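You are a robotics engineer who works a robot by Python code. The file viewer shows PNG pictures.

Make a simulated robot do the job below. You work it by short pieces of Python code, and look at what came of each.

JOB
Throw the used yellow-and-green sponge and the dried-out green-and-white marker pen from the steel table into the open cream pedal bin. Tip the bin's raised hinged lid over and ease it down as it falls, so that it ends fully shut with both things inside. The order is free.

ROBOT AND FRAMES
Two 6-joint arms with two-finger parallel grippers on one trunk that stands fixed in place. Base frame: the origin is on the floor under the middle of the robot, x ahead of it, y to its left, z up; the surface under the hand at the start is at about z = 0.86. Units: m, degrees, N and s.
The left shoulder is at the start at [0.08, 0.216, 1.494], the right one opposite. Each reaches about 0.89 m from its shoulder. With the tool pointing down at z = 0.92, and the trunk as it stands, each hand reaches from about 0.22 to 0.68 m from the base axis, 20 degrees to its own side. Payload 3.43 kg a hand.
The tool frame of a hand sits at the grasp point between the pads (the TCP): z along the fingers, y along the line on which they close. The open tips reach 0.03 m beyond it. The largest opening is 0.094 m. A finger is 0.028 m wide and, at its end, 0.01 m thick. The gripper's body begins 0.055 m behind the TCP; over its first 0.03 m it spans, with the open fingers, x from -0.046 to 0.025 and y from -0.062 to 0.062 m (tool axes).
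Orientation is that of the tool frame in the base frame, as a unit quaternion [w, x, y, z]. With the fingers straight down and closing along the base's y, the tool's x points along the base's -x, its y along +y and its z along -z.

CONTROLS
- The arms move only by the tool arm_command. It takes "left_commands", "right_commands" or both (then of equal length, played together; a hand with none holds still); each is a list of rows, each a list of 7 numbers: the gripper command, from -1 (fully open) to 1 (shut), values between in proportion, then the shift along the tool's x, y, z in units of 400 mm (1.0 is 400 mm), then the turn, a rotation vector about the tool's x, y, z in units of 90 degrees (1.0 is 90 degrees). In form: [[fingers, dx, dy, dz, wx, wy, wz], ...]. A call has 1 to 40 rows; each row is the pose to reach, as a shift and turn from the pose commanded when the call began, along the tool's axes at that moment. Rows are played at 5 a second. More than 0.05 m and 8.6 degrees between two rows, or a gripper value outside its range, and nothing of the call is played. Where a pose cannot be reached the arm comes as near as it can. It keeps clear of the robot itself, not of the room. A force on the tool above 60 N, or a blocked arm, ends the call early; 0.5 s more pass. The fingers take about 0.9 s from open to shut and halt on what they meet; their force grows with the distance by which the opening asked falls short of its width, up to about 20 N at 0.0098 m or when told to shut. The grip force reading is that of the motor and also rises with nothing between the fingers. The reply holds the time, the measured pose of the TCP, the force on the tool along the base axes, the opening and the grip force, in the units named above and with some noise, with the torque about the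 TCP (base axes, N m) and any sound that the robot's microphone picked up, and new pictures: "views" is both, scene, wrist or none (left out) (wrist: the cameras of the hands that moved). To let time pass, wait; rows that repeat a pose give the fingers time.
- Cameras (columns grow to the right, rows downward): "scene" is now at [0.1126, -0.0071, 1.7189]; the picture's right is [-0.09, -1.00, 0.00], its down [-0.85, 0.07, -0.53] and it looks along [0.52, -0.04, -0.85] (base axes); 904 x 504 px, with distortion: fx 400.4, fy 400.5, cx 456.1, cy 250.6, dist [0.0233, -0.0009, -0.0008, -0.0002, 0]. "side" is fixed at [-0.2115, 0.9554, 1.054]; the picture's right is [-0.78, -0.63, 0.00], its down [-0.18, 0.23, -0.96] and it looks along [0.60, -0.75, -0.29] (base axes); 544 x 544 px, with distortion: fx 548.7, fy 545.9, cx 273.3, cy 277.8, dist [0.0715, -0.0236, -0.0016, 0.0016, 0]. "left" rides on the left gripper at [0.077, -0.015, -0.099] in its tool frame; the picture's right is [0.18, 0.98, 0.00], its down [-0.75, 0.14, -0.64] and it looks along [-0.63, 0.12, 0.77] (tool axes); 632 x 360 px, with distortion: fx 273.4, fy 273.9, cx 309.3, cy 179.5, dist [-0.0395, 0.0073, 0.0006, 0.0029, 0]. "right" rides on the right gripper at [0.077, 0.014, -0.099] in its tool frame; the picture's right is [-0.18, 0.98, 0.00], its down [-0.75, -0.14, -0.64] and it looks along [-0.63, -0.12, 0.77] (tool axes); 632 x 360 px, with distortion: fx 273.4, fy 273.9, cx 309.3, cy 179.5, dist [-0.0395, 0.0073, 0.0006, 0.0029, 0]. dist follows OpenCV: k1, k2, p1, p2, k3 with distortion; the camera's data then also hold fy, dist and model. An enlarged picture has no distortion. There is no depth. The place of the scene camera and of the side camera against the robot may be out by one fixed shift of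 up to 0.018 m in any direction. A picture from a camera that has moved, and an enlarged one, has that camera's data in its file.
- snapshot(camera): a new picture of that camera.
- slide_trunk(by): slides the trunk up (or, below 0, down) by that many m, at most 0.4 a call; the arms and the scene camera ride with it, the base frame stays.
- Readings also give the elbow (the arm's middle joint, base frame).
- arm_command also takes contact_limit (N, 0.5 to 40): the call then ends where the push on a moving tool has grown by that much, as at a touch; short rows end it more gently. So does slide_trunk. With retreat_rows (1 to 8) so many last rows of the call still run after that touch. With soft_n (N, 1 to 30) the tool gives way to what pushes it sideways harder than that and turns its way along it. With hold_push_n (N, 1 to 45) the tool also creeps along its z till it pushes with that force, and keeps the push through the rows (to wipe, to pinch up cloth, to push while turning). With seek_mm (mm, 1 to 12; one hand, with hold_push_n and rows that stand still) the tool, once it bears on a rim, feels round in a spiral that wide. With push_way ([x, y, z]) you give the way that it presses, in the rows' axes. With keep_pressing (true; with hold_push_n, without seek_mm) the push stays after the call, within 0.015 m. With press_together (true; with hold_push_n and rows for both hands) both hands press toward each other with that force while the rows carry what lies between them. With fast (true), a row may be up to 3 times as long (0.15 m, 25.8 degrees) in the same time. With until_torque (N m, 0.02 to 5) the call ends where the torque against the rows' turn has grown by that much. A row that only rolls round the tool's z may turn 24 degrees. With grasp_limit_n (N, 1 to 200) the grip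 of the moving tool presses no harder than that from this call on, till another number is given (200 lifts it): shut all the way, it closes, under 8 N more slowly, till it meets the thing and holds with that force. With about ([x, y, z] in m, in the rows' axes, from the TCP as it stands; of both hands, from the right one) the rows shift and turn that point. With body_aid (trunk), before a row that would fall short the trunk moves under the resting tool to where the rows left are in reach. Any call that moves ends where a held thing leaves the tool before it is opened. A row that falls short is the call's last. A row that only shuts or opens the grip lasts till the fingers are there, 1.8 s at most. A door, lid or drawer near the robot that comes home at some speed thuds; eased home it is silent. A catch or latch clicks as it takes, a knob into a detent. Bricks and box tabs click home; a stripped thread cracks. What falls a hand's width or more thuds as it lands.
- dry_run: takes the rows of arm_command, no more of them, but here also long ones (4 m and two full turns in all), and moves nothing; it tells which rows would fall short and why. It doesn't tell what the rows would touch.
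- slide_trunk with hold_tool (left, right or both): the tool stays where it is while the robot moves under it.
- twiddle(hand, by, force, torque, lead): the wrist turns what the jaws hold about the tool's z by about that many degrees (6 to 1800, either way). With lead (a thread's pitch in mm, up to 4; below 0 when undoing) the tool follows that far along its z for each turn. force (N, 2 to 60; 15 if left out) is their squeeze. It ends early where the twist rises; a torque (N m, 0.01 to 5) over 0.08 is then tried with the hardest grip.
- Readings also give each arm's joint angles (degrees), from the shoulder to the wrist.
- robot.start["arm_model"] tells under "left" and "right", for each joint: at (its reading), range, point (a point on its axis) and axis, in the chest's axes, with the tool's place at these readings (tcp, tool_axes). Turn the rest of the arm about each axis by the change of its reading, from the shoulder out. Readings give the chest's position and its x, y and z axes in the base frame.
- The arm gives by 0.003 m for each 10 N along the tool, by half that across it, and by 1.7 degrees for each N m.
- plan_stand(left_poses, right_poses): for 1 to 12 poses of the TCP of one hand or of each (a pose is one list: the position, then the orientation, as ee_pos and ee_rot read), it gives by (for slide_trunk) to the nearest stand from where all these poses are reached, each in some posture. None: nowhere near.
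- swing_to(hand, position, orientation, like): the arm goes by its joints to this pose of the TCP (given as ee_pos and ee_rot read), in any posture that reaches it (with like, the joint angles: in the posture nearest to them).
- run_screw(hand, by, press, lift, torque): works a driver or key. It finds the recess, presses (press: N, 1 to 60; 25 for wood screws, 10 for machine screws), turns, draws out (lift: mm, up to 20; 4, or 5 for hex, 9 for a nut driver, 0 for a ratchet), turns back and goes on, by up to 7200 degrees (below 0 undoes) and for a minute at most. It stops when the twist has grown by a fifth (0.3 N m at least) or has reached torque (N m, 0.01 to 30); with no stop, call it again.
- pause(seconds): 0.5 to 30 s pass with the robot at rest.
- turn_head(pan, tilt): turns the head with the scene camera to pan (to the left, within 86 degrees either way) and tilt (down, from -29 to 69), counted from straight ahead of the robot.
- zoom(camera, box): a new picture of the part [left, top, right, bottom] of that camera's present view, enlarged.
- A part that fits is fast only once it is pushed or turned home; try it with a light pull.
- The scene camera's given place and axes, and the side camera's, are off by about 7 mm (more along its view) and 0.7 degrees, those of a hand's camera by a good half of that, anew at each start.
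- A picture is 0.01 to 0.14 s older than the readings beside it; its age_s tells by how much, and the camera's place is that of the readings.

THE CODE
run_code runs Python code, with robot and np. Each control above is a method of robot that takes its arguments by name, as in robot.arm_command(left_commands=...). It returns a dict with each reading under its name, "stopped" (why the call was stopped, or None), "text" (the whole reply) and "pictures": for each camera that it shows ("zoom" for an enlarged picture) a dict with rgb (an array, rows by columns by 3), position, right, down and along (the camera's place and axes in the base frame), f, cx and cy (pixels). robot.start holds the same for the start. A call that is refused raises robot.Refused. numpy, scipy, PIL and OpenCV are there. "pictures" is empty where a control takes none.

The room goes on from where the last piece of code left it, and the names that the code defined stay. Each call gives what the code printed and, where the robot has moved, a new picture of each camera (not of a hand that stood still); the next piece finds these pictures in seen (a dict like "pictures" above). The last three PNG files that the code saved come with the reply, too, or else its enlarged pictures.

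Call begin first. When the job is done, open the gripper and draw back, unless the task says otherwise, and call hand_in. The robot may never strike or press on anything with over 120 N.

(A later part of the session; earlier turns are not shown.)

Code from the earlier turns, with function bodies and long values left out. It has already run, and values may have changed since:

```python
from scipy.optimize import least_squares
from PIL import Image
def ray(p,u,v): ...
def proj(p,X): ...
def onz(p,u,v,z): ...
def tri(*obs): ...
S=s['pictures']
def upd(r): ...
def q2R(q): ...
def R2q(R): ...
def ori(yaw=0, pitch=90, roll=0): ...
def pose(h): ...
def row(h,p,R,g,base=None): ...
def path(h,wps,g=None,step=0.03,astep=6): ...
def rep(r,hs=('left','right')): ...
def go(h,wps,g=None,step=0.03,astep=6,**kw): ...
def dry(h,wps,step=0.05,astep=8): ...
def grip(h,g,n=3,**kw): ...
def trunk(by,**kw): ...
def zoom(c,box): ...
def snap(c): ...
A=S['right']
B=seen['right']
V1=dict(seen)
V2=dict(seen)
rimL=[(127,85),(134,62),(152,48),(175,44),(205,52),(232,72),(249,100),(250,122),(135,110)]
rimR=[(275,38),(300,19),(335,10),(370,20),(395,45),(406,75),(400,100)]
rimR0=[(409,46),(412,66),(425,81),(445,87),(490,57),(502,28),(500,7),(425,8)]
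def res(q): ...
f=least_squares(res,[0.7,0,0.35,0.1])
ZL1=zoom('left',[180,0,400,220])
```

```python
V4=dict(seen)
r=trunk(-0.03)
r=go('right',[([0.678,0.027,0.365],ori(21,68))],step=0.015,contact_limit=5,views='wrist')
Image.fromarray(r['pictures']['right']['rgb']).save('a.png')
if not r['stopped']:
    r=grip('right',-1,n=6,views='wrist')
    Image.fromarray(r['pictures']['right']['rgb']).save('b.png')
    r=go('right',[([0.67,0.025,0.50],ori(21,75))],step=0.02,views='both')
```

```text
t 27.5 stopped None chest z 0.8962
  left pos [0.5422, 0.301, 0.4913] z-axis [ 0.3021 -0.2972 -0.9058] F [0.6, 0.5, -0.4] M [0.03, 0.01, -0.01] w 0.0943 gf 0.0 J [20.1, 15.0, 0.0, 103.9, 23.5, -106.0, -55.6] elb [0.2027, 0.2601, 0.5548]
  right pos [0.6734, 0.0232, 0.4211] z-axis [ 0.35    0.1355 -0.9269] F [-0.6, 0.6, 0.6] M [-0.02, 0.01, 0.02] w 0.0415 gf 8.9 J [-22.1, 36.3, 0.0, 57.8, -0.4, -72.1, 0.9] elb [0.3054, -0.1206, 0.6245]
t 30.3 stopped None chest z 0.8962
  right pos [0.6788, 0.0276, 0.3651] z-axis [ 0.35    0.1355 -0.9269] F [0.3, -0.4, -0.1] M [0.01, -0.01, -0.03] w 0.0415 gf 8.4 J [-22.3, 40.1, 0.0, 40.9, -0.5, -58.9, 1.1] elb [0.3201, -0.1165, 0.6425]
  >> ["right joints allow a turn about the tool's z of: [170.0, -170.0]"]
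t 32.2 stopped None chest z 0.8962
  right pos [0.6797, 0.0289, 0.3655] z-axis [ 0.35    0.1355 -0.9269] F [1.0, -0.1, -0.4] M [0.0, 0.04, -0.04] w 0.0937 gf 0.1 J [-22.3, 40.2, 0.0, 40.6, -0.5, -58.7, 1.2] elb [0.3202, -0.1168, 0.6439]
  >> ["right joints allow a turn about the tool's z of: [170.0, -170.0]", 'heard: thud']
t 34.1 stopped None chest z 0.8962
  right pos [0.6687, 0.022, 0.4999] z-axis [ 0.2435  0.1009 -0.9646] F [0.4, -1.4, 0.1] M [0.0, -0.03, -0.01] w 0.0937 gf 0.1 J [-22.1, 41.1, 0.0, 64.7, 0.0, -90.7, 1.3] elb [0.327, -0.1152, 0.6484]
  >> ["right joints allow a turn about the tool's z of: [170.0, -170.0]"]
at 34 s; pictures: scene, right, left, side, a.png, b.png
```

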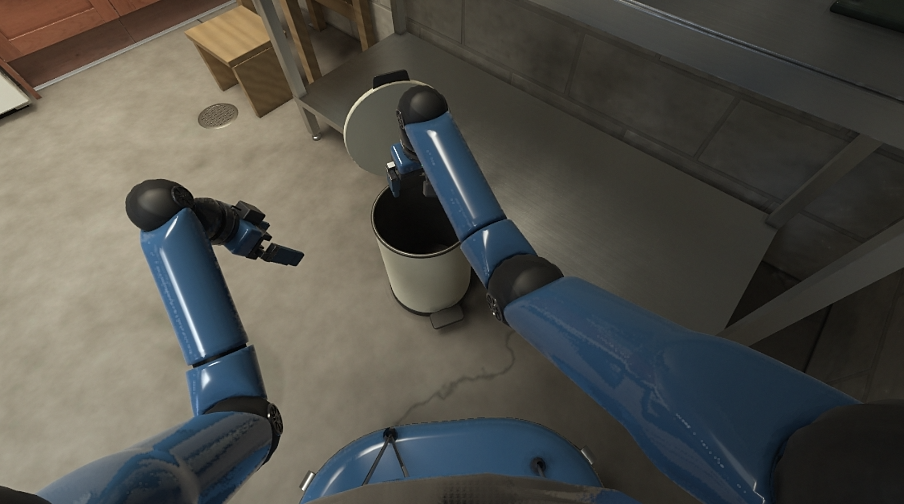

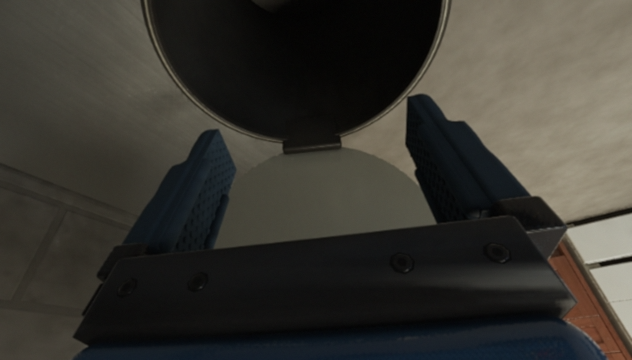

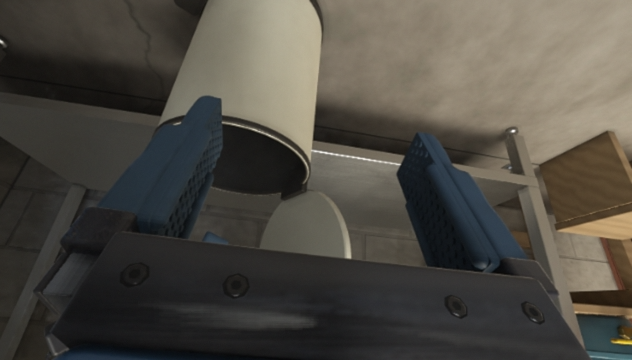

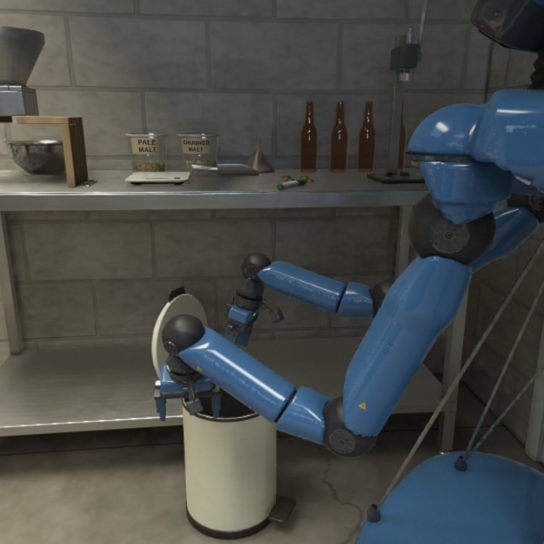

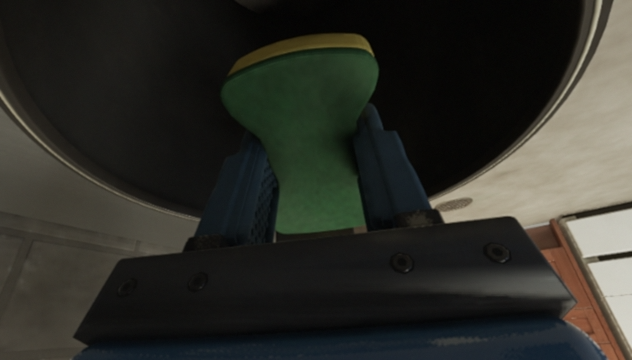

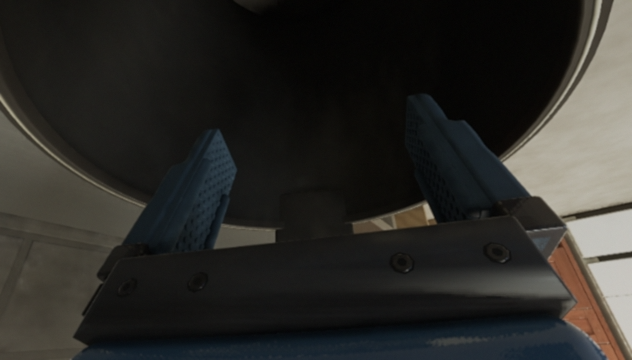

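```python
V5=dict(seen)
r=go('right',[([0.675,0.022,0.50],ori(21,92))],step=0.02,views='wrist')
V6=r['pictures']['right']
Image.fromarray((255*(V6['rgb']/255.)**0.55).astype('uint8')).save('a.png')
r=go('right',[([0.54,-0.04,0.52],ori(21,80))],step=0.03,views='both')
V7=r['pictures']
ZS2=zoom('scene',[320,50,500,330])
Image.fromarray(ZS2['rgb']).save('b.png')
r=trunk(0.35)
```

```text
t 35.0 stopped None chest z 0.8962
  right pos [0.6748, 0.0249, 0.4986] z-axis [-0.0376 -0.017  -0.9991] F [-0.6, 0.3, -0.1] M [0.0, 0.04, -0.02] w 0.0937 gf 0.1 J [-21.9, 60.3, 0.0, 28.6, -0.1, -91.3, 1.1] elb [0.3913, -0.0891, 0.7483]
  >> ["right joints allow a turn about the tool's z of: [170.0, -170.0]"]
t 36.8 stopped None chest z 0.8962
  right pos [0.5408, -0.0429, 0.5214] z-axis [ 0.1676  0.0577 -0.9842] F [0.4, -0.2, 0.3] M [0.0, -0.01, 0.0] w 0.0937 gf 0.0 J [-20.8, 22.4, 0.0, 102.0, -0.2, -114.1, -0.5] elb [0.2401, -0.1556, 0.5744]
  >> ["right joints allow a turn about the tool's z of: [170.0, -170.0]"]
t 41.6 stopped None chest z 1.2406
  left pos [0.541, 0.302, 0.8376] z-axis [ 0.3021 -0.2972 -0.9058] F [0.2, 0.1, 0.0] M [0.01, 0.01, 0.02] w 0.0943 gf 0.1 J [20.1, 15.1, 0.0, 104.2, 23.5, -106.5, -55.5] elb [0.2041, 0.2596, 0.9017]
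  right pos [0.5418, -0.0411, 0.8704] z-axis [ 0.1656  0.0573 -0.9845] F [0.2, -0.3, 0.1] M [0.0, 0.04, 0.01] w 0.0937 gf 0.0 J [-20.8, 22.8, 0.0, 102.1, -0.3, -114.7, -0.5] elb [0.2448, -0.1531, 0.9251]
at 42 s; pictures: scene, right, left, side, a.png, b.png
```

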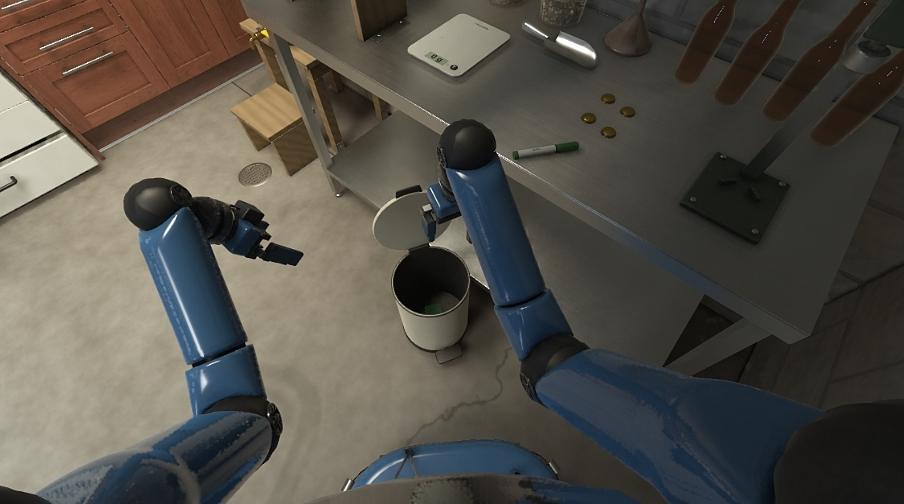

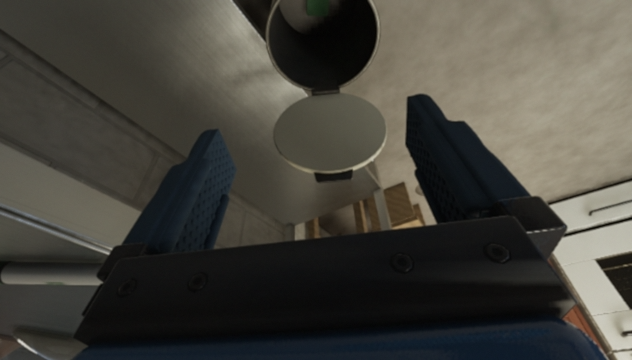

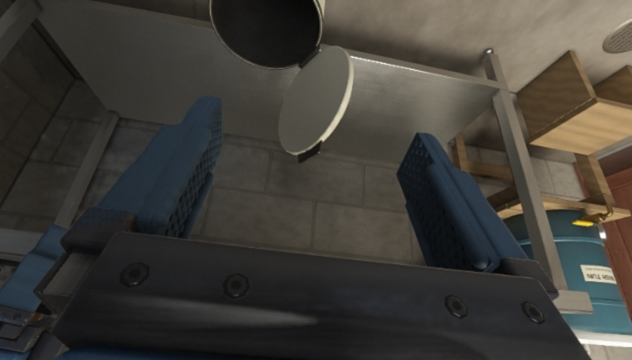

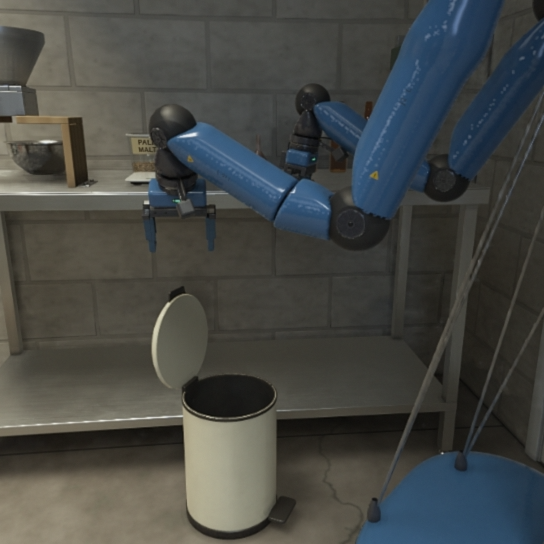

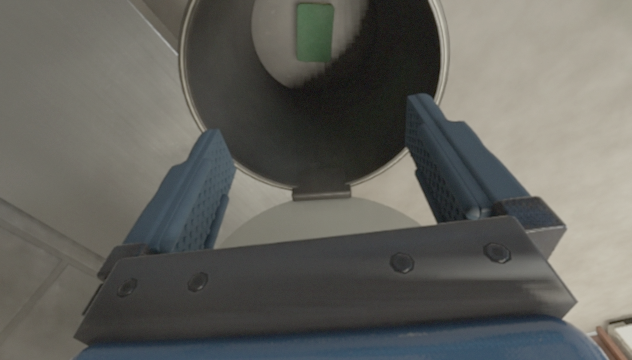

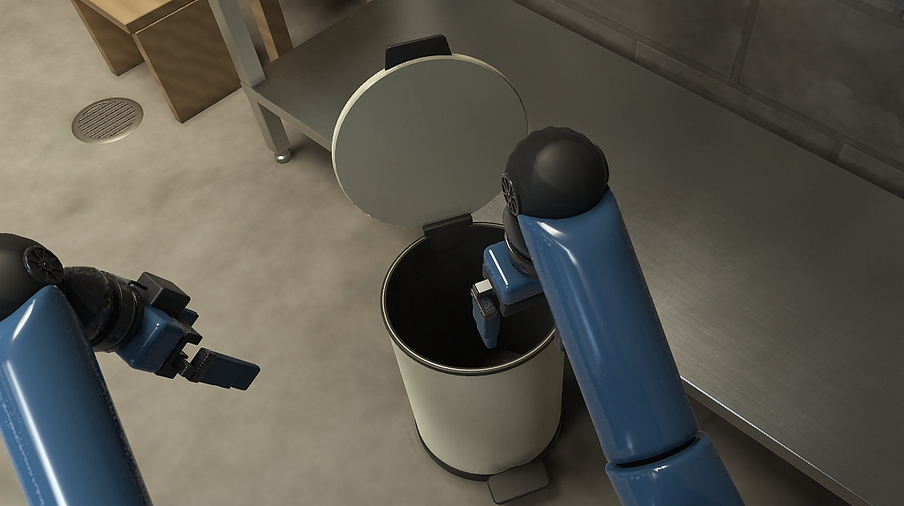

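```python
V8=dict(seen)
ZR1=zoom('right',[240,0,420,200])
ZL2=zoom('left',[200,0,380,180])
r=trunk(0.08)
r=go('right',[([0.56,-0.06,0.99],ori(10,80))])
dry('right',[([0.696,-0.234,0.99],ori(-83,90)),([0.696,-0.234,0.89],None)])
r=go('right',[([0.696,-0.234,0.99],ori(-83,90))],views='both')
```

```text
t 43.1 stopped None chest z 1.3229
  left pos [0.5417, 0.3022, 0.9185] z-axis [ 0.3021 -0.2972 -0.9058] F [0.7, 0.2, 0.0] M [0.01, 0.02, -0.04] w 0.0943 gf 0.1 J [20.1, 15.0, 0.0, 104.0, 23.5, -106.2, -55.6] elb [0.2028, 0.2603, 0.9812]
  right pos [0.5409, -0.0415, 0.9494] z-axis [ 0.1656  0.0573 -0.9845] F [-0.3, 0.3, -0.1] M [0.01, 0.0, -0.01] w 0.0937 gf 0.1 J [-20.9, 22.6, 0.0, 101.9, -0.3, -114.4, -0.4] elb [0.2425, -0.155, 1.0022]
t 43.9 stopped None chest z 1.3229
  right pos [0.5473, -0.0467, 0.9583] z-axis [ 0.1675  0.0617 -0.9839] F [0.2, -0.3, 0.1] M [-0.03, -0.03, 0.0] w 0.0937 gf 0.0 J [-20.0, 23.7, 0.0, 101.8, -0.1, -115.2, 1.4] elb [0.2479, -0.1527, 1.0035]
  >> ['right hand out of reach, approached as far as the arm can: row 1 (row 1: joint 5 at its end (1 is at the shoulder); short by 0.014 m and 3.0 degrees)', "right joints allow a turn about the tool's z of: [170.0, -170.0]"]
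right hand would fall short: row 3, 4, 5, 6 (row 3: joint 5 at its end (1 is at the shoulder); short by 0.009 m and 4.0 degrees; another posture of the arm reaches the last pose; with body_aid the robot looks for a place from which the rows are in reach)
t 45.0 stopped None chest z 1.3229
  right pos [0.5739, -0.0776, 0.9632] z-axis [ 0.1573  0.0285 -0.9871] F [0.6, -0.2, 0.3] M [-0.01, 0.01, 0.04] w 0.0937 gf 0.0 J [-15.9, 26.9, 0.0, 97.5, -1.0, -115.2, 14.9] elb [0.2697, -0.1638, 1.0179]
  >> ['right hand out of reach, approached as far as the arm can: row 4 (row 4: joint 5 at its end (1 is at the shoulder); short by 0.014 m and 6.0 degrees)', "right joints allow a turn about the tool's z of: [150.0, -180.0]"]
at 45 s; pictures: scene, right, left, side, 041_zoom.png, 042_zoom.png
```

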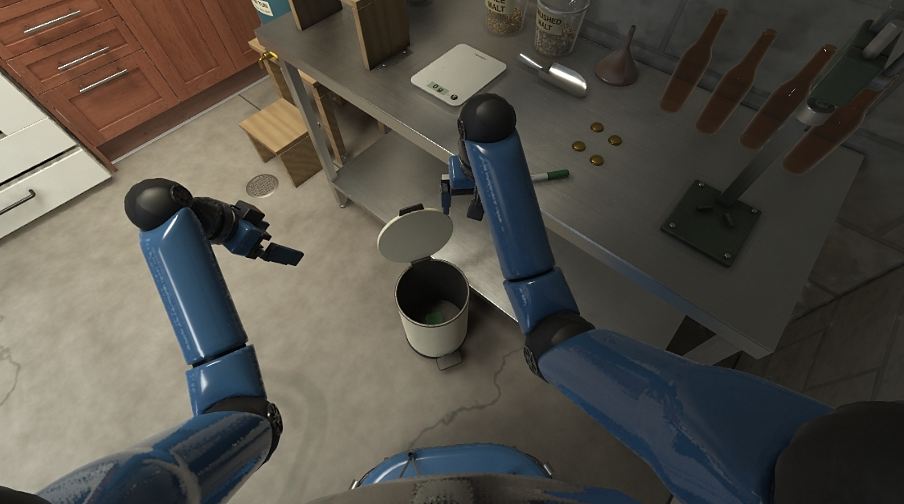

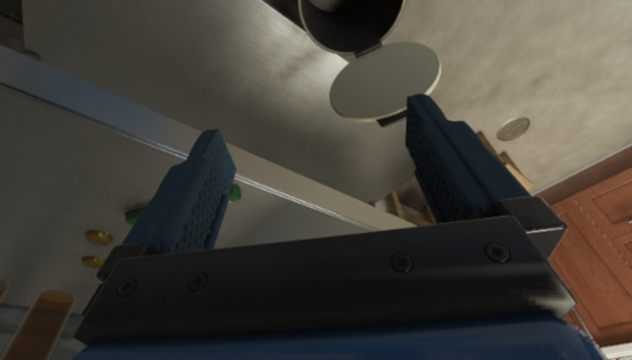

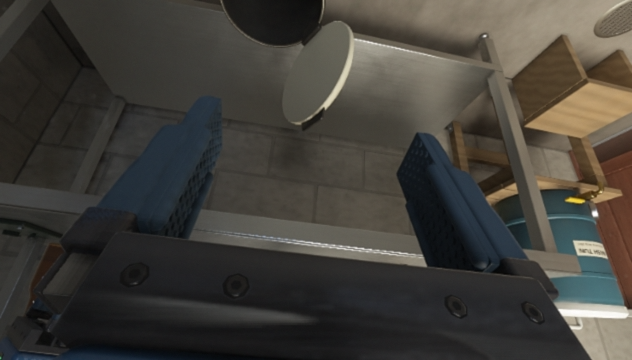

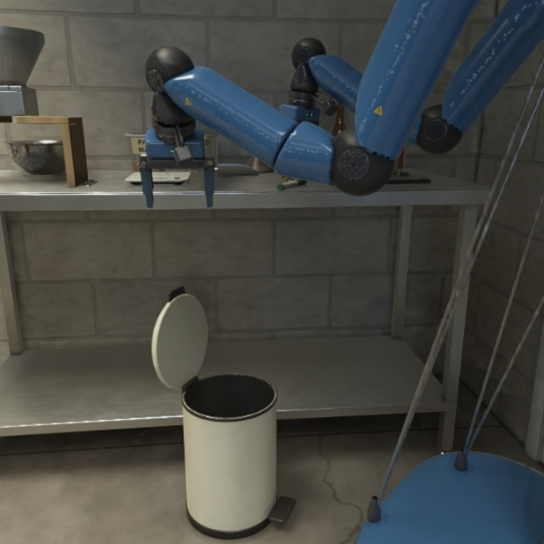

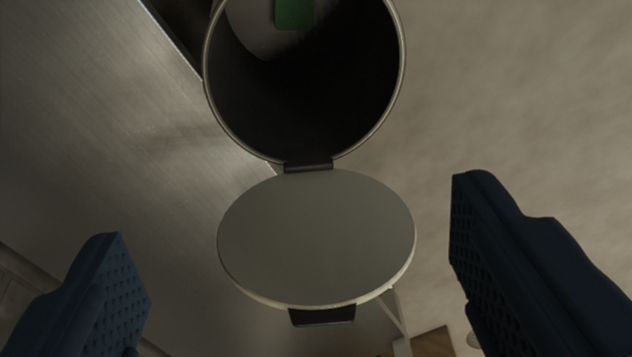

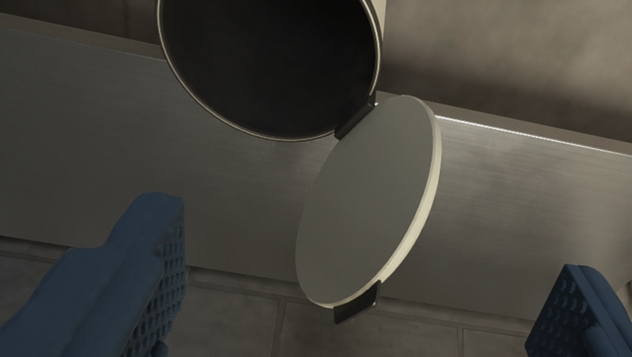

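```python
def ok(h,wps,step=0.03,astep=6):
    t=robot.dry_run(**{h+'_commands':path(h,wps,None,step,astep)})['text']
    print(t); return t.startswith('every row')
w=[([0.69,-0.22,0.965],ori(0,80)),([0.696,-0.234,0.96],ori(-83,90))]
if ok('right',w):
    r=go('right',w,views='both')
```

```text
every row is in reach
t 49.7 stopped None chest z 1.323
  right pos [0.696, -0.2347, 0.9606] z-axis [ 0.0002 -0.0028 -1.    ] F [-0.1, 0.1, -0.1] M [0.01, 0.0, 0.01] w 0.0937 gf 0.1 J [1.8, 49.6, 0.0, 56.0, -0.1, -105.5, 81.3] elb [0.38, -0.2238, 1.1168]
  >> ["right joints allow a turn about the tool's z of: [90.0, -250.0]"]
at 50 s; pictures: scene, right, side
```

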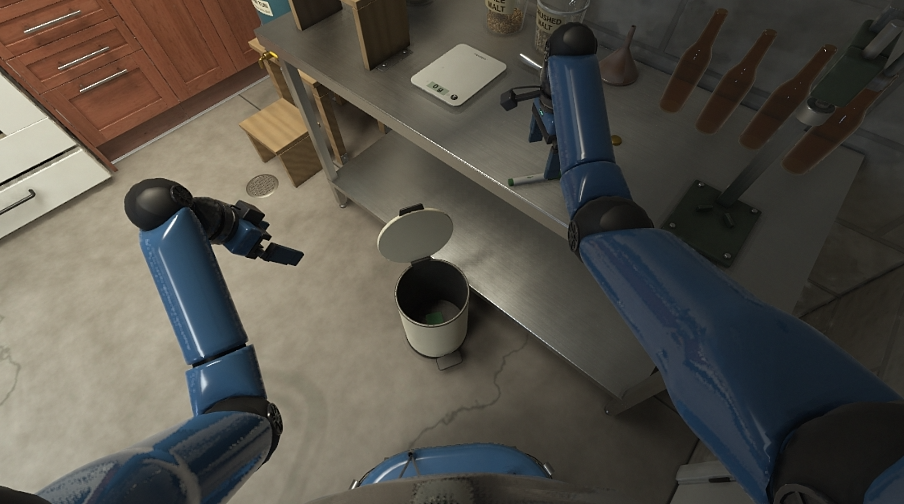

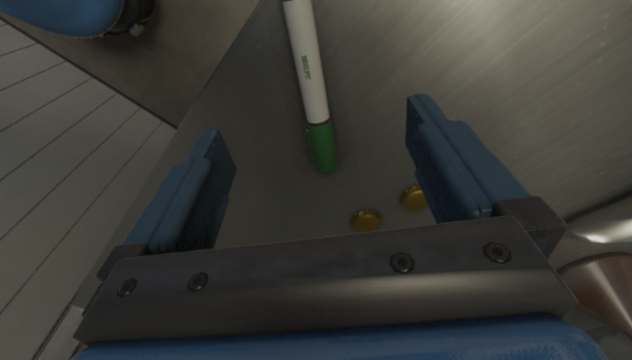

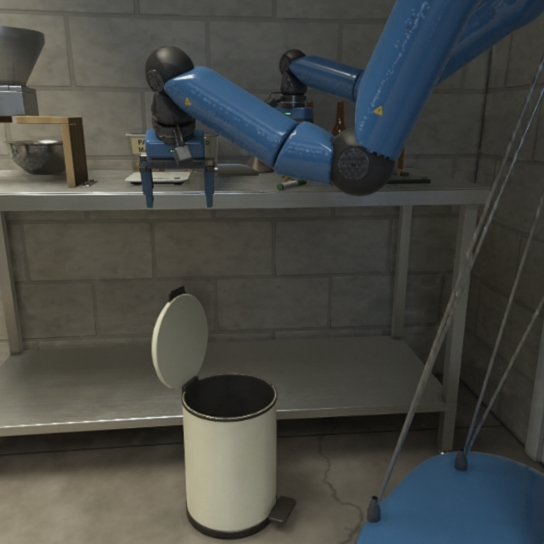

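```python
C=seen['right']
print(tri((C,327,172),(V1['right'],57,149),(A,356,189)))
print(tri((C,319,123),(V1['right'],98,149),(B,515,112)))
a=onz(C,327,170,0.869);b=onz(C,296,1,0.869);print(a,b,np.degrees(np.arctan2(*(a-b)[1::-1])))
c=b+(a-b)*((-0.234-b[1])/(a[1]-b[1]));print(c)
r=go('right',[([c[0],c[1],0.92],ori(-83,90))],g=-0.1,step=0.015)
r=go('right',[([c[0],c[1],0.8935],ori(-83,90))],step=0.006,contact_limit=4,views='both')
```

```text
(array([ 0.7019, -0.304 ,  0.8724]), array([0.0047, 0.0046, 0.0041]))
(array([ 0.6961, -0.2559,  0.8732]), array([0.0054, 0.005 , 0.0048]))
[ 0.7061 -0.3076  0.869 ] [ 0.6905 -0.1789  0.869 ] -83.08158504707296
[ 0.6972 -0.234   0.869 ]
t 51.4 stopped None chest z 1.323
  right pos [0.6976, -0.2344, 0.9198] z-axis [ 0.0002 -0.0028 -1.    ] F [0.0, 0.5, 0.6] M [-0.03, -0.01, -0.01] w 0.0543 gf 0.0 J [1.7, 48.9, 0.0, 49.9, -0.1, -98.6, 80.9] elb [0.379, -0.2228, 1.1122]
  >> ["right joints allow a turn about the tool's z of: [90.0, -250.0]"]
t 53.0 stopped None chest z 1.323
  right pos [0.698, -0.2343, 0.8941] z-axis [-0.0002  0.0028 -1.    ] F [0.1, 0.6, -1.1] M [0.01, 0.01, 0.01] w 0.0516 gf 0.1 J [1.7, 48.9, 0.0, 45.3, 0.2, -94.2, 81.3] elb [0.379, -0.2228, 1.1122]
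  >> ["right joints allow a turn about the tool's z of: [90.0, -250.0]"]
at 53 s; pictures: scene, right, side
```

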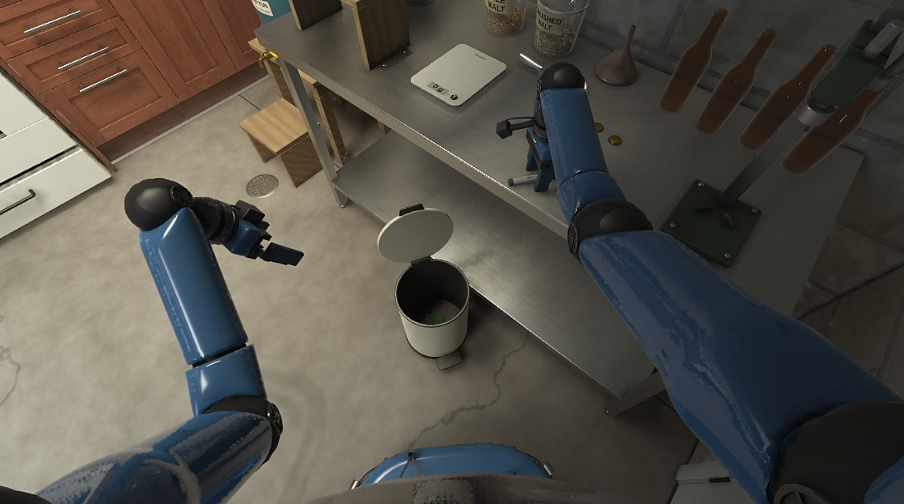

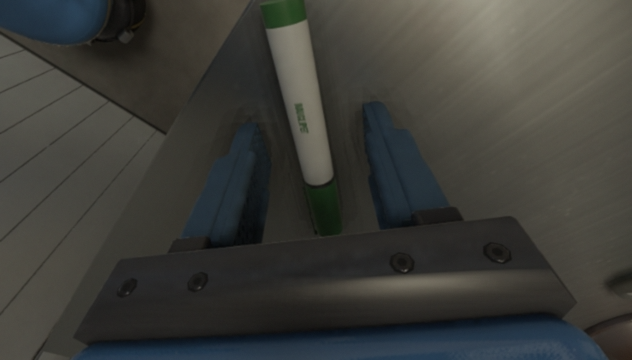

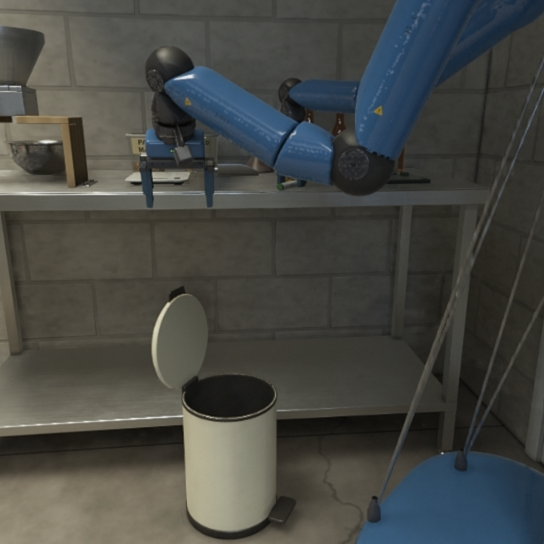

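```python
p,R=pose('right')
r=go('right',[([0.6975,-0.2343,0.888],ori(-83,90))],step=0.001,contact_limit=2.5)
p,R=pose('right')
if r['stopped']:
    r=go('right',[([0.6975,-0.2343,p[2]+0.002],ori(-83,90))])
r=grip('right',1,n=4,grasp_limit_n=15)
r=go('right',[([0.6975,-0.2343,0.96],ori(-83,90))],step=0.012,views='both')
```

```text
t 54.8 stopped stopped in row 7 (right hand): the force on the tool changed by as much as was asked; the commanded pose now lies on the row's line, as far along as the tool got chest z 1.3229
  right pos [0.6966, -0.233, 0.8897] z-axis [-0.0002  0.0028 -1.    ] F [-0.5, -0.8, -0.2] M [-0.05, 0.02, 0.0] w 0.0515 gf 0.1 J [1.7, 49.0, 0.0, 44.3, 0.2, -93.3, 81.4] elb [0.376, -0.2242, 1.1126]
  >> ["right joints allow a turn about the tool's z of: [90.0, -250.0]", "stopped in row 7 (right hand): the force on the tool changed by as much as was asked; the commanded pose now lies on the row's line, as far along as the tool got"]
t 55.3 stopped None chest z 1.3229
  right pos [0.6969, -0.2338, 0.8919] z-axis [ 0.0004 -0.0056 -1.    ] F [0.0, -0.5, -0.5] M [-0.01, -0.01, -0.01] w 0.0514 gf 0.1 J [1.6, 49.1, 0.0, 44.6, -0.3, -93.7, 80.8] elb [0.3758, -0.2234, 1.113]
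  >> ["right joints allow a turn about the tool's z of: [90.0, -250.0]"]
t 57.7 stopped None chest z 1.323
  right pos [0.6974, -0.234, 0.8921] z-axis [ 0.0047 -0.0068 -1.    ] F [0.2, -0.4, 1.1] M [-0.03, -0.01, 0.05] w 0.016 gf 13.4 J [1.7, 48.9, 0.0, 45.0, -0.3, -93.6, 80.8] elb [0.3776, -0.2255, 1.113]
  >> ["right joints allow a turn about the tool's z of: [90.0, -250.0]"]
t 59.4 stopped None chest z 1.3229
  right pos [0.6986, -0.2351, 0.9597] z-axis [-0.003   0.0027 -1.    ] F [-1.0, 0.0, -0.3] M [0.0, 0.01, -0.01] w 0.016 gf 13.7 J [1.9, 50.2, 0.0, 54.6, 0.2, -104.8, 81.1] elb [0.3797, -0.2262, 1.1183]
  >> ["right joints allow a turn about the tool's z of: [90.0, -250.0]"]
at 59 s; pictures: scene, right, side
```

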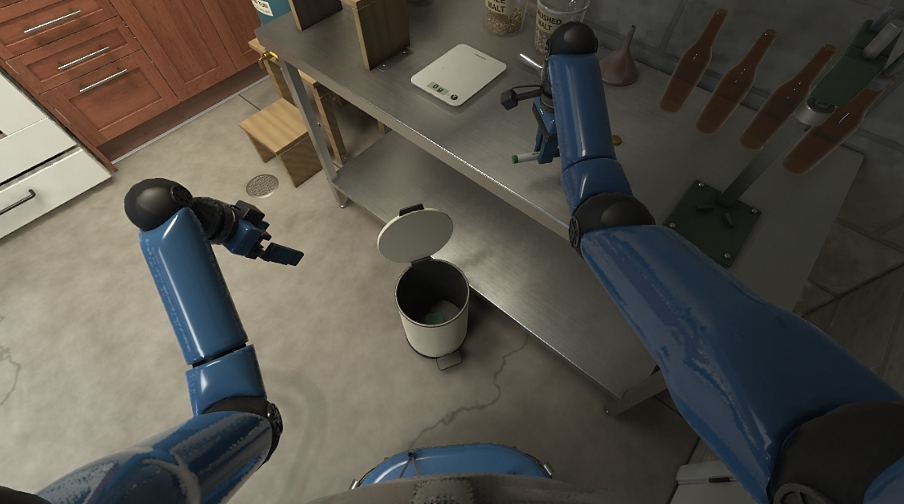

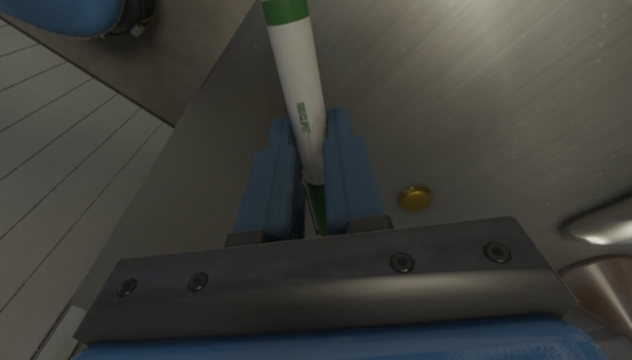

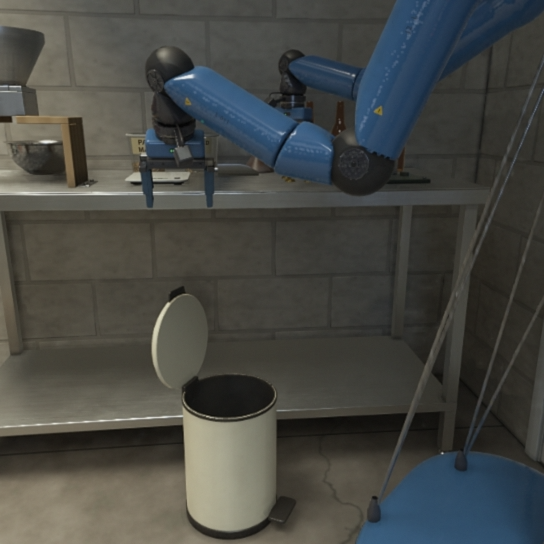

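```python
w=[([0.69,-0.22,0.96],ori(0,80)),([0.55,-0.04,0.94],ori(21,75))]
if ok('right',w):
    r=go('right',w)
    r=trunk(-0.22)
    r=trunk(-0.205)
    w=[([0.675,0.025,0.45],ori(21,68))]
    if ok('right',w): r=go('right',w,step=0.02,views='both')
```

```text
every row is in reach
t 64.2 stopped None chest z 1.323
  right pos [0.5498, -0.0385, 0.94] z-axis [ 0.24    0.0985 -0.9658] F [0.0, 0.5, -0.2] M [0.01, 0.05, 0.03] w 0.016 gf 13.3 J [-20.4, 20.4, 0.0, 102.5, 0.5, -107.9, -0.3] elb [0.2314, -0.1614, 0.9993]
  >> ["right joints allow a turn about the tool's z of: [170.0, -170.0]"]
t 67.4 stopped None chest z 1.1061
  left pos [0.5416, 0.3008, 0.7005] z-axis [ 0.3021 -0.2972 -0.9058] F [-0.4, -0.4, -0.3] M [-0.05, 0.0, 0.0] w 0.0943 gf 0.1 J [20.1, 14.9, 0.0, 103.9, 23.5, -105.9, -55.6] elb [0.2025, 0.258, 0.7659]
  right pos [0.5501, -0.0398, 0.7203] z-axis [ 0.2422  0.0969 -0.9654] F [1.4, -0.1, -0.2] M [-0.01, 0.0, -0.02] w 0.016 gf 12.9 J [-20.3, 20.3, 0.0, 102.3, 0.3, -107.6, -0.4] elb [0.2276, -0.1606, 0.7785]
t 70.4 stopped None chest z 0.8993
  left pos [0.5411, 0.299, 0.4956] z-axis [ 0.3021 -0.2972 -0.9058] F [-0.2, -0.4, 0.1] M [0.03, 0.0, 0.0] w 0.0943 gf 0.1 J [20.1, 15.0, 0.0, 104.2, 23.5, -106.3, -55.5] elb [0.2025, 0.2609, 0.5577]
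  right pos [0.5481, -0.0397, 0.5161] z-axis [ 0.2422  0.0969 -0.9654] F [0.2, 0.0, -0.2] M [0.01, 0.0, 0.0] w 0.016 gf 13.6 J [-20.4, 20.4, 0.0, 102.6, 0.3, -107.9, -0.3] elb [0.2323, -0.1582, 0.5723]
every row is in reach
t 72.4 stopped None chest z 0.8993
  right pos [0.6755, 0.0242, 0.4493] z-axis [ 0.3504  0.1336 -0.927 ] F [-0.4, 0.1, -0.5] M [-0.01, 0.02, 0.01] w 0.016 gf 13.1 J [-22.1, 36.5, 0.0, 61.9, -0.6, -76.3, 0.9] elb [0.3087, -0.1224, 0.6273]
  >> ["right joints allow a turn about the tool's z of: [170.0, -170.0]"]
at 72 s; pictures: scene, right, left, side
```

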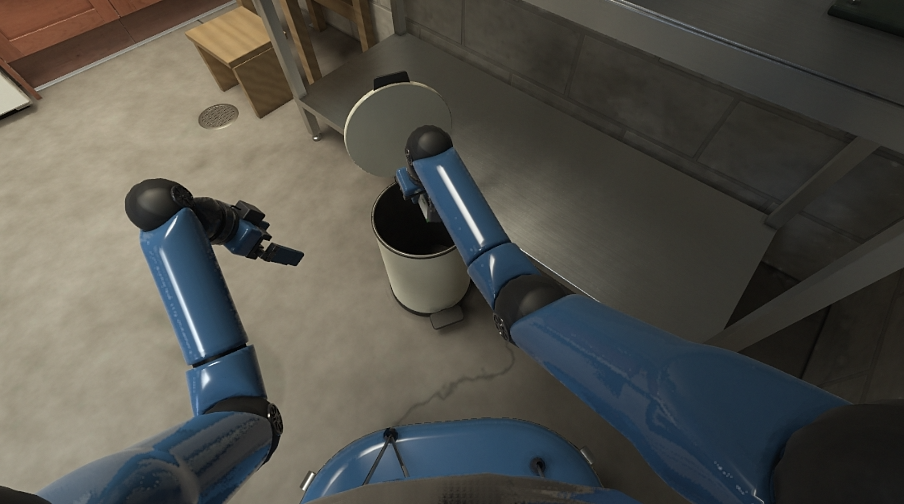

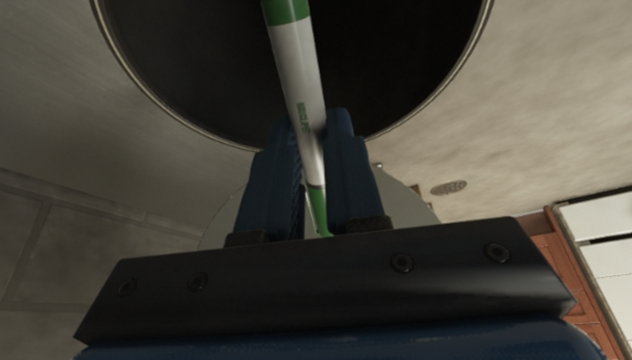

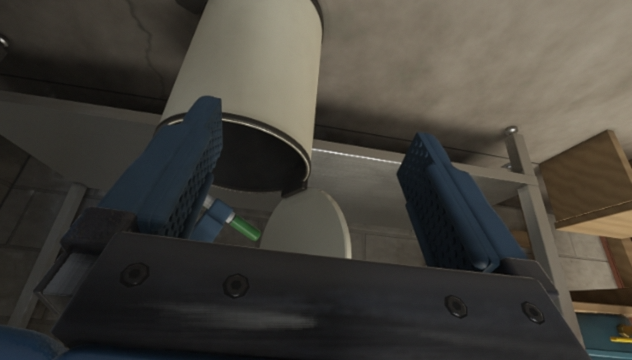

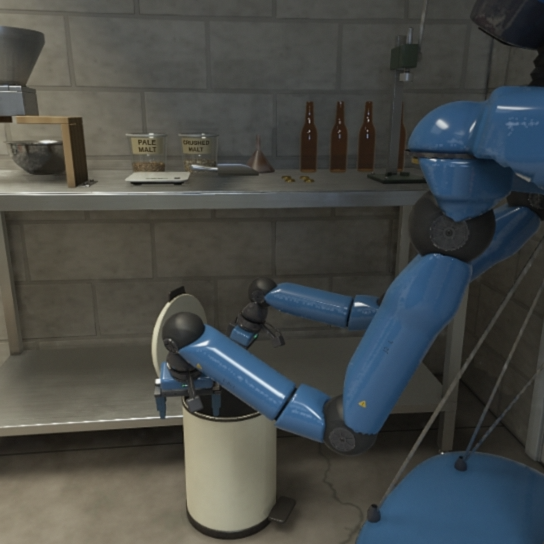

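```python
r=go('right',[([0.678,0.027,0.36],ori(21,68))],step=0.015,contact_limit=5)
if not r['stopped']:
    r=grip('right',-0.6,n=6)
    r=go('right',[([0.67,0.025,0.50],ori(21,75)),([0.675,0.022,0.50],ori(21,92))],step=0.02,views='wrist')
    V9=r['pictures']['right']
    ZR2=zoom('right',[160,0,470,220])
    Image.fromarray((255*(ZR2['rgb']/255.)**0.55).astype('uint8')).save('a.png')
```

```text
t 76.5 stopped None chest z 0.8993
  right pos [0.6781, 0.0267, 0.3587] z-axis [ 0.3512  0.1302 -0.9272] F [0.6, -0.2, -0.4] M [0.0, 0.02, 0.0] w 0.016 gf 14.1 J [-22.3, 40.8, 0.0, 37.7, -1.0, -56.5, 2.0] elb [0.324, -0.1136, 0.648]
  >> ["right joints allow a turn about the tool's z of: [170.0, -170.0]"]
t 78.6 stopped None chest z 0.8993
  right pos [0.6784, 0.0269, 0.359] z-axis [ 0.3512  0.1302 -0.9272] F [-0.8, 0.3, -0.2] M [-0.03, 0.01, -0.01] w 0.0751 gf 0.0 J [-22.3, 41.0, 0.0, 37.5, -1.0, -56.5, 2.0] elb [0.3256, -0.1129, 0.649]
  >> ["right joints allow a turn about the tool's z of: [170.0, -170.0]", 'heard: thud']
t 81.6 stopped None chest z 0.8993
  right pos [0.6742, 0.0216, 0.4998] z-axis [-0.0346 -0.0106 -0.9993] F [-0.1, 0.3, 0.3] M [-0.01, 0.02, 0.01] w 0.0751 gf 0.0 J [-21.7, 59.7, 0.0, 29.4, 0.1, -91.2, 0.7] elb [0.3865, -0.0932, 0.7497]
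  >> ["right joints allow a turn about the tool's z of: [170.0, -170.0]"]
at 82 s; pictures: scene, right, side, a.png
```

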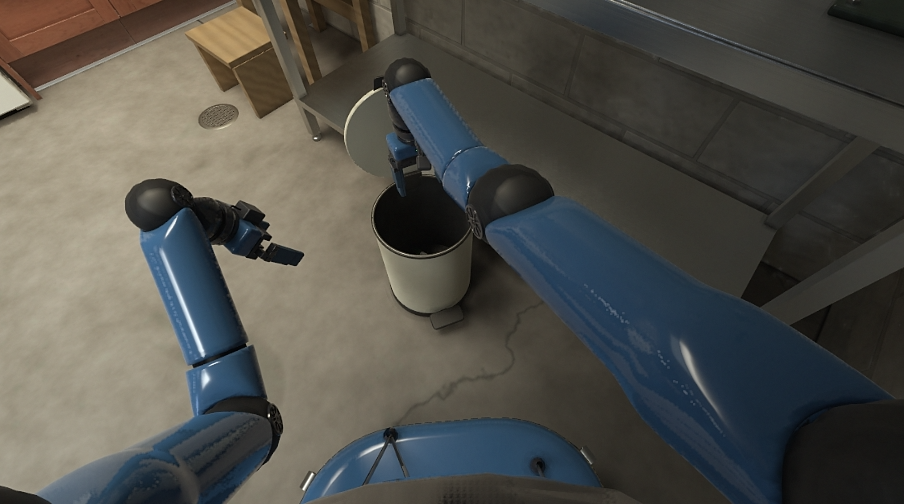

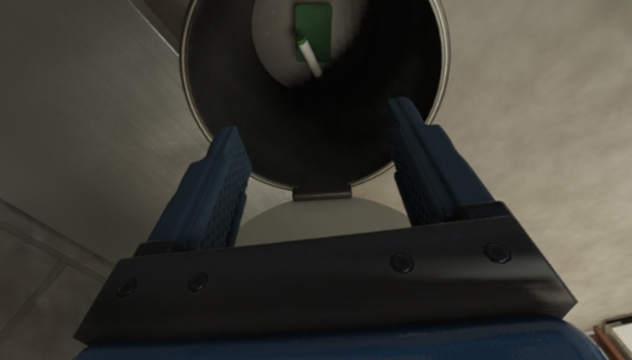

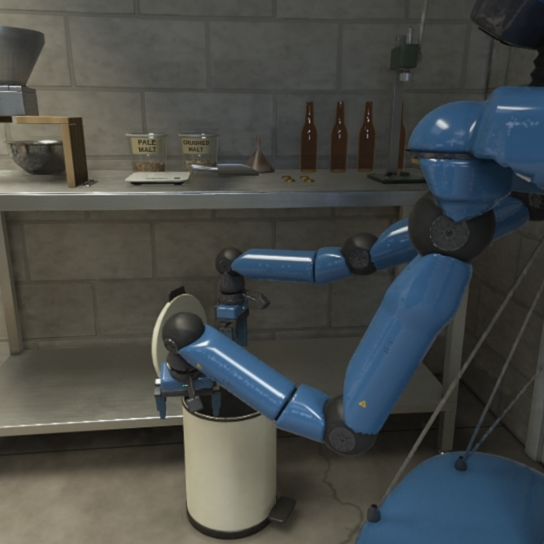

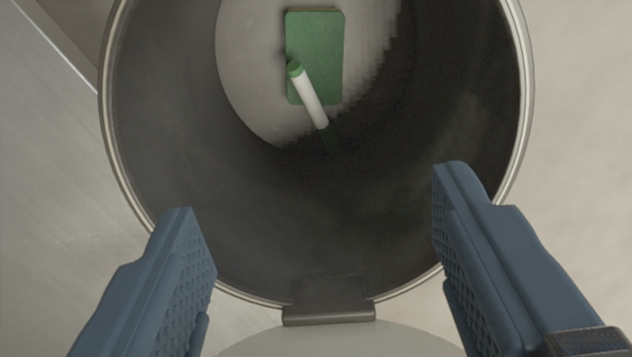

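```python
print('tab corners',tri((ZR1,293,326),(ZL1,325,338),(ZL2,335,324)),tri((ZR1,354,321),(ZL1,360,326),(ZL2,376,304)))
print('hinge corners',tri((ZR1,284,172),(ZR2,283,325),(ZL1,328,165),(ZL2,339,140)),tri((ZR1,333,168),(ZR2,375,320),(ZL1,360,139),(ZL2,375,106)))
w=[([0.64,0.01,0.56],ori(18,65)),([0.68,0.025,0.68],ori(16,45,90))]
if ok('right',w): r=go('right',w,g=-1)
w=[([0.68,0.29,0.60],ori(-60,42))]
if ok('left',w): r=go('left',w,views='both')
```

```text
tab corners (array([0.8464, 0.0383, 0.6161]), array([0.001 , 0.0031, 0.0028])) (array([0.8288, 0.1032, 0.6168]), array([0.0021, 0.0029, 0.002 ]))
hinge corners (array([0.823 , 0.0308, 0.3541]), array([0.002 , 0.0027, 0.0022, 0.0033])) (array([0.8058, 0.0987, 0.3526]), array([0.0019, 0.0026, 0.0016, 0.0026]))
every row is in reach
t 86.2 stopped None chest z 0.8993
  right pos [0.6821, 0.0256, 0.6807] z-axis [ 0.6815  0.1926 -0.706 ] F [0.4, -0.2, -0.2] M [0.01, 0.02, -0.03] w 0.094 gf 0.1 J [-23.6, 37.2, 0.0, 96.6, -5.5, -89.0, 95.8] elb [0.3068, -0.1162, 0.6348]
  >> ["right joints allow a turn about the tool's z of: [70.0, -260.0]"]
every row is in reach
t 87.9 stopped None chest z 0.8993
  left pos [0.6808, 0.29, 0.6013] z-axis [ 0.3742 -0.641  -0.6701] F [-0.5, 0.0, 0.1] M [-0.01, 0.0, 0.01] w 0.0943 gf 0.2 J [21.4, 39.4, 0.0, 74.7, 48.1, -99.9, -66.7] elb [0.3211, 0.3105, 0.6432]
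  >> ["left joints allow a turn about the tool's z of: [100.0, -230.0]"]
at 88 s; pictures: scene, right, left, side
```

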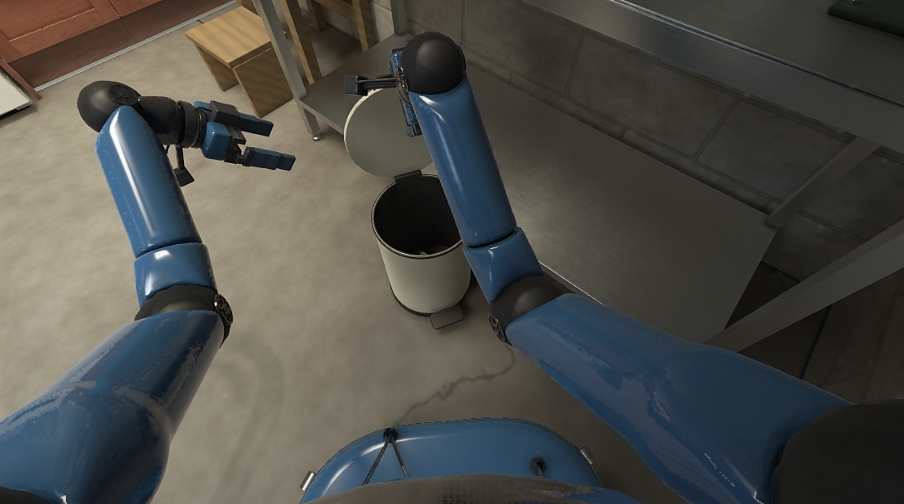

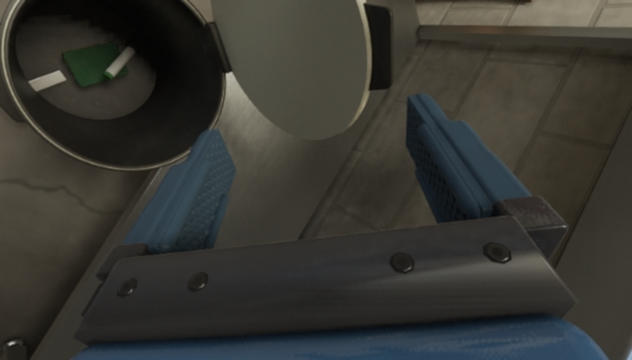

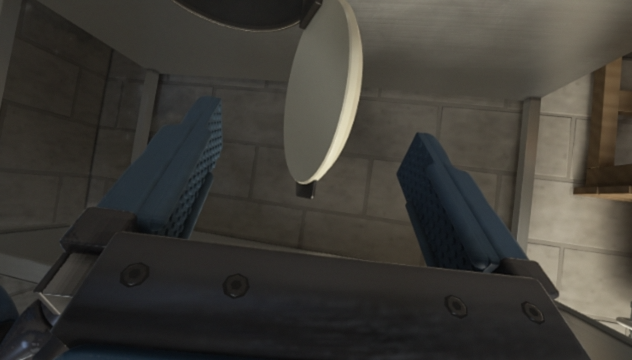

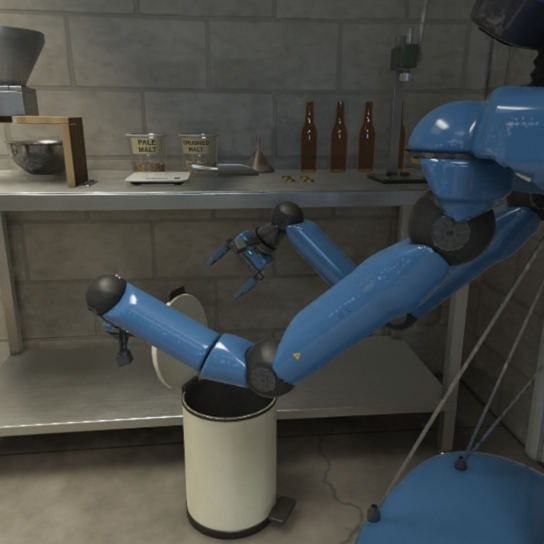

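```python
V10=dict(seen)
ZR3=zoom('right',[0,0,240,180])
ZR4=zoom('right',[190,0,430,150])
ZL3=zoom('left',[250,0,390,210])
for n,Z in zip('abc',(ZR3,ZR4,ZL3)):
    im=Image.fromarray((255*(Z['rgb']/255.)**0.6).astype('uint8'));im=im.resize((im.width*2,im.height*2),Image.LANCZOS);im.save(n+'.png')
```

```text
at 88 s; pictures: a.png, b.png, c.png
```

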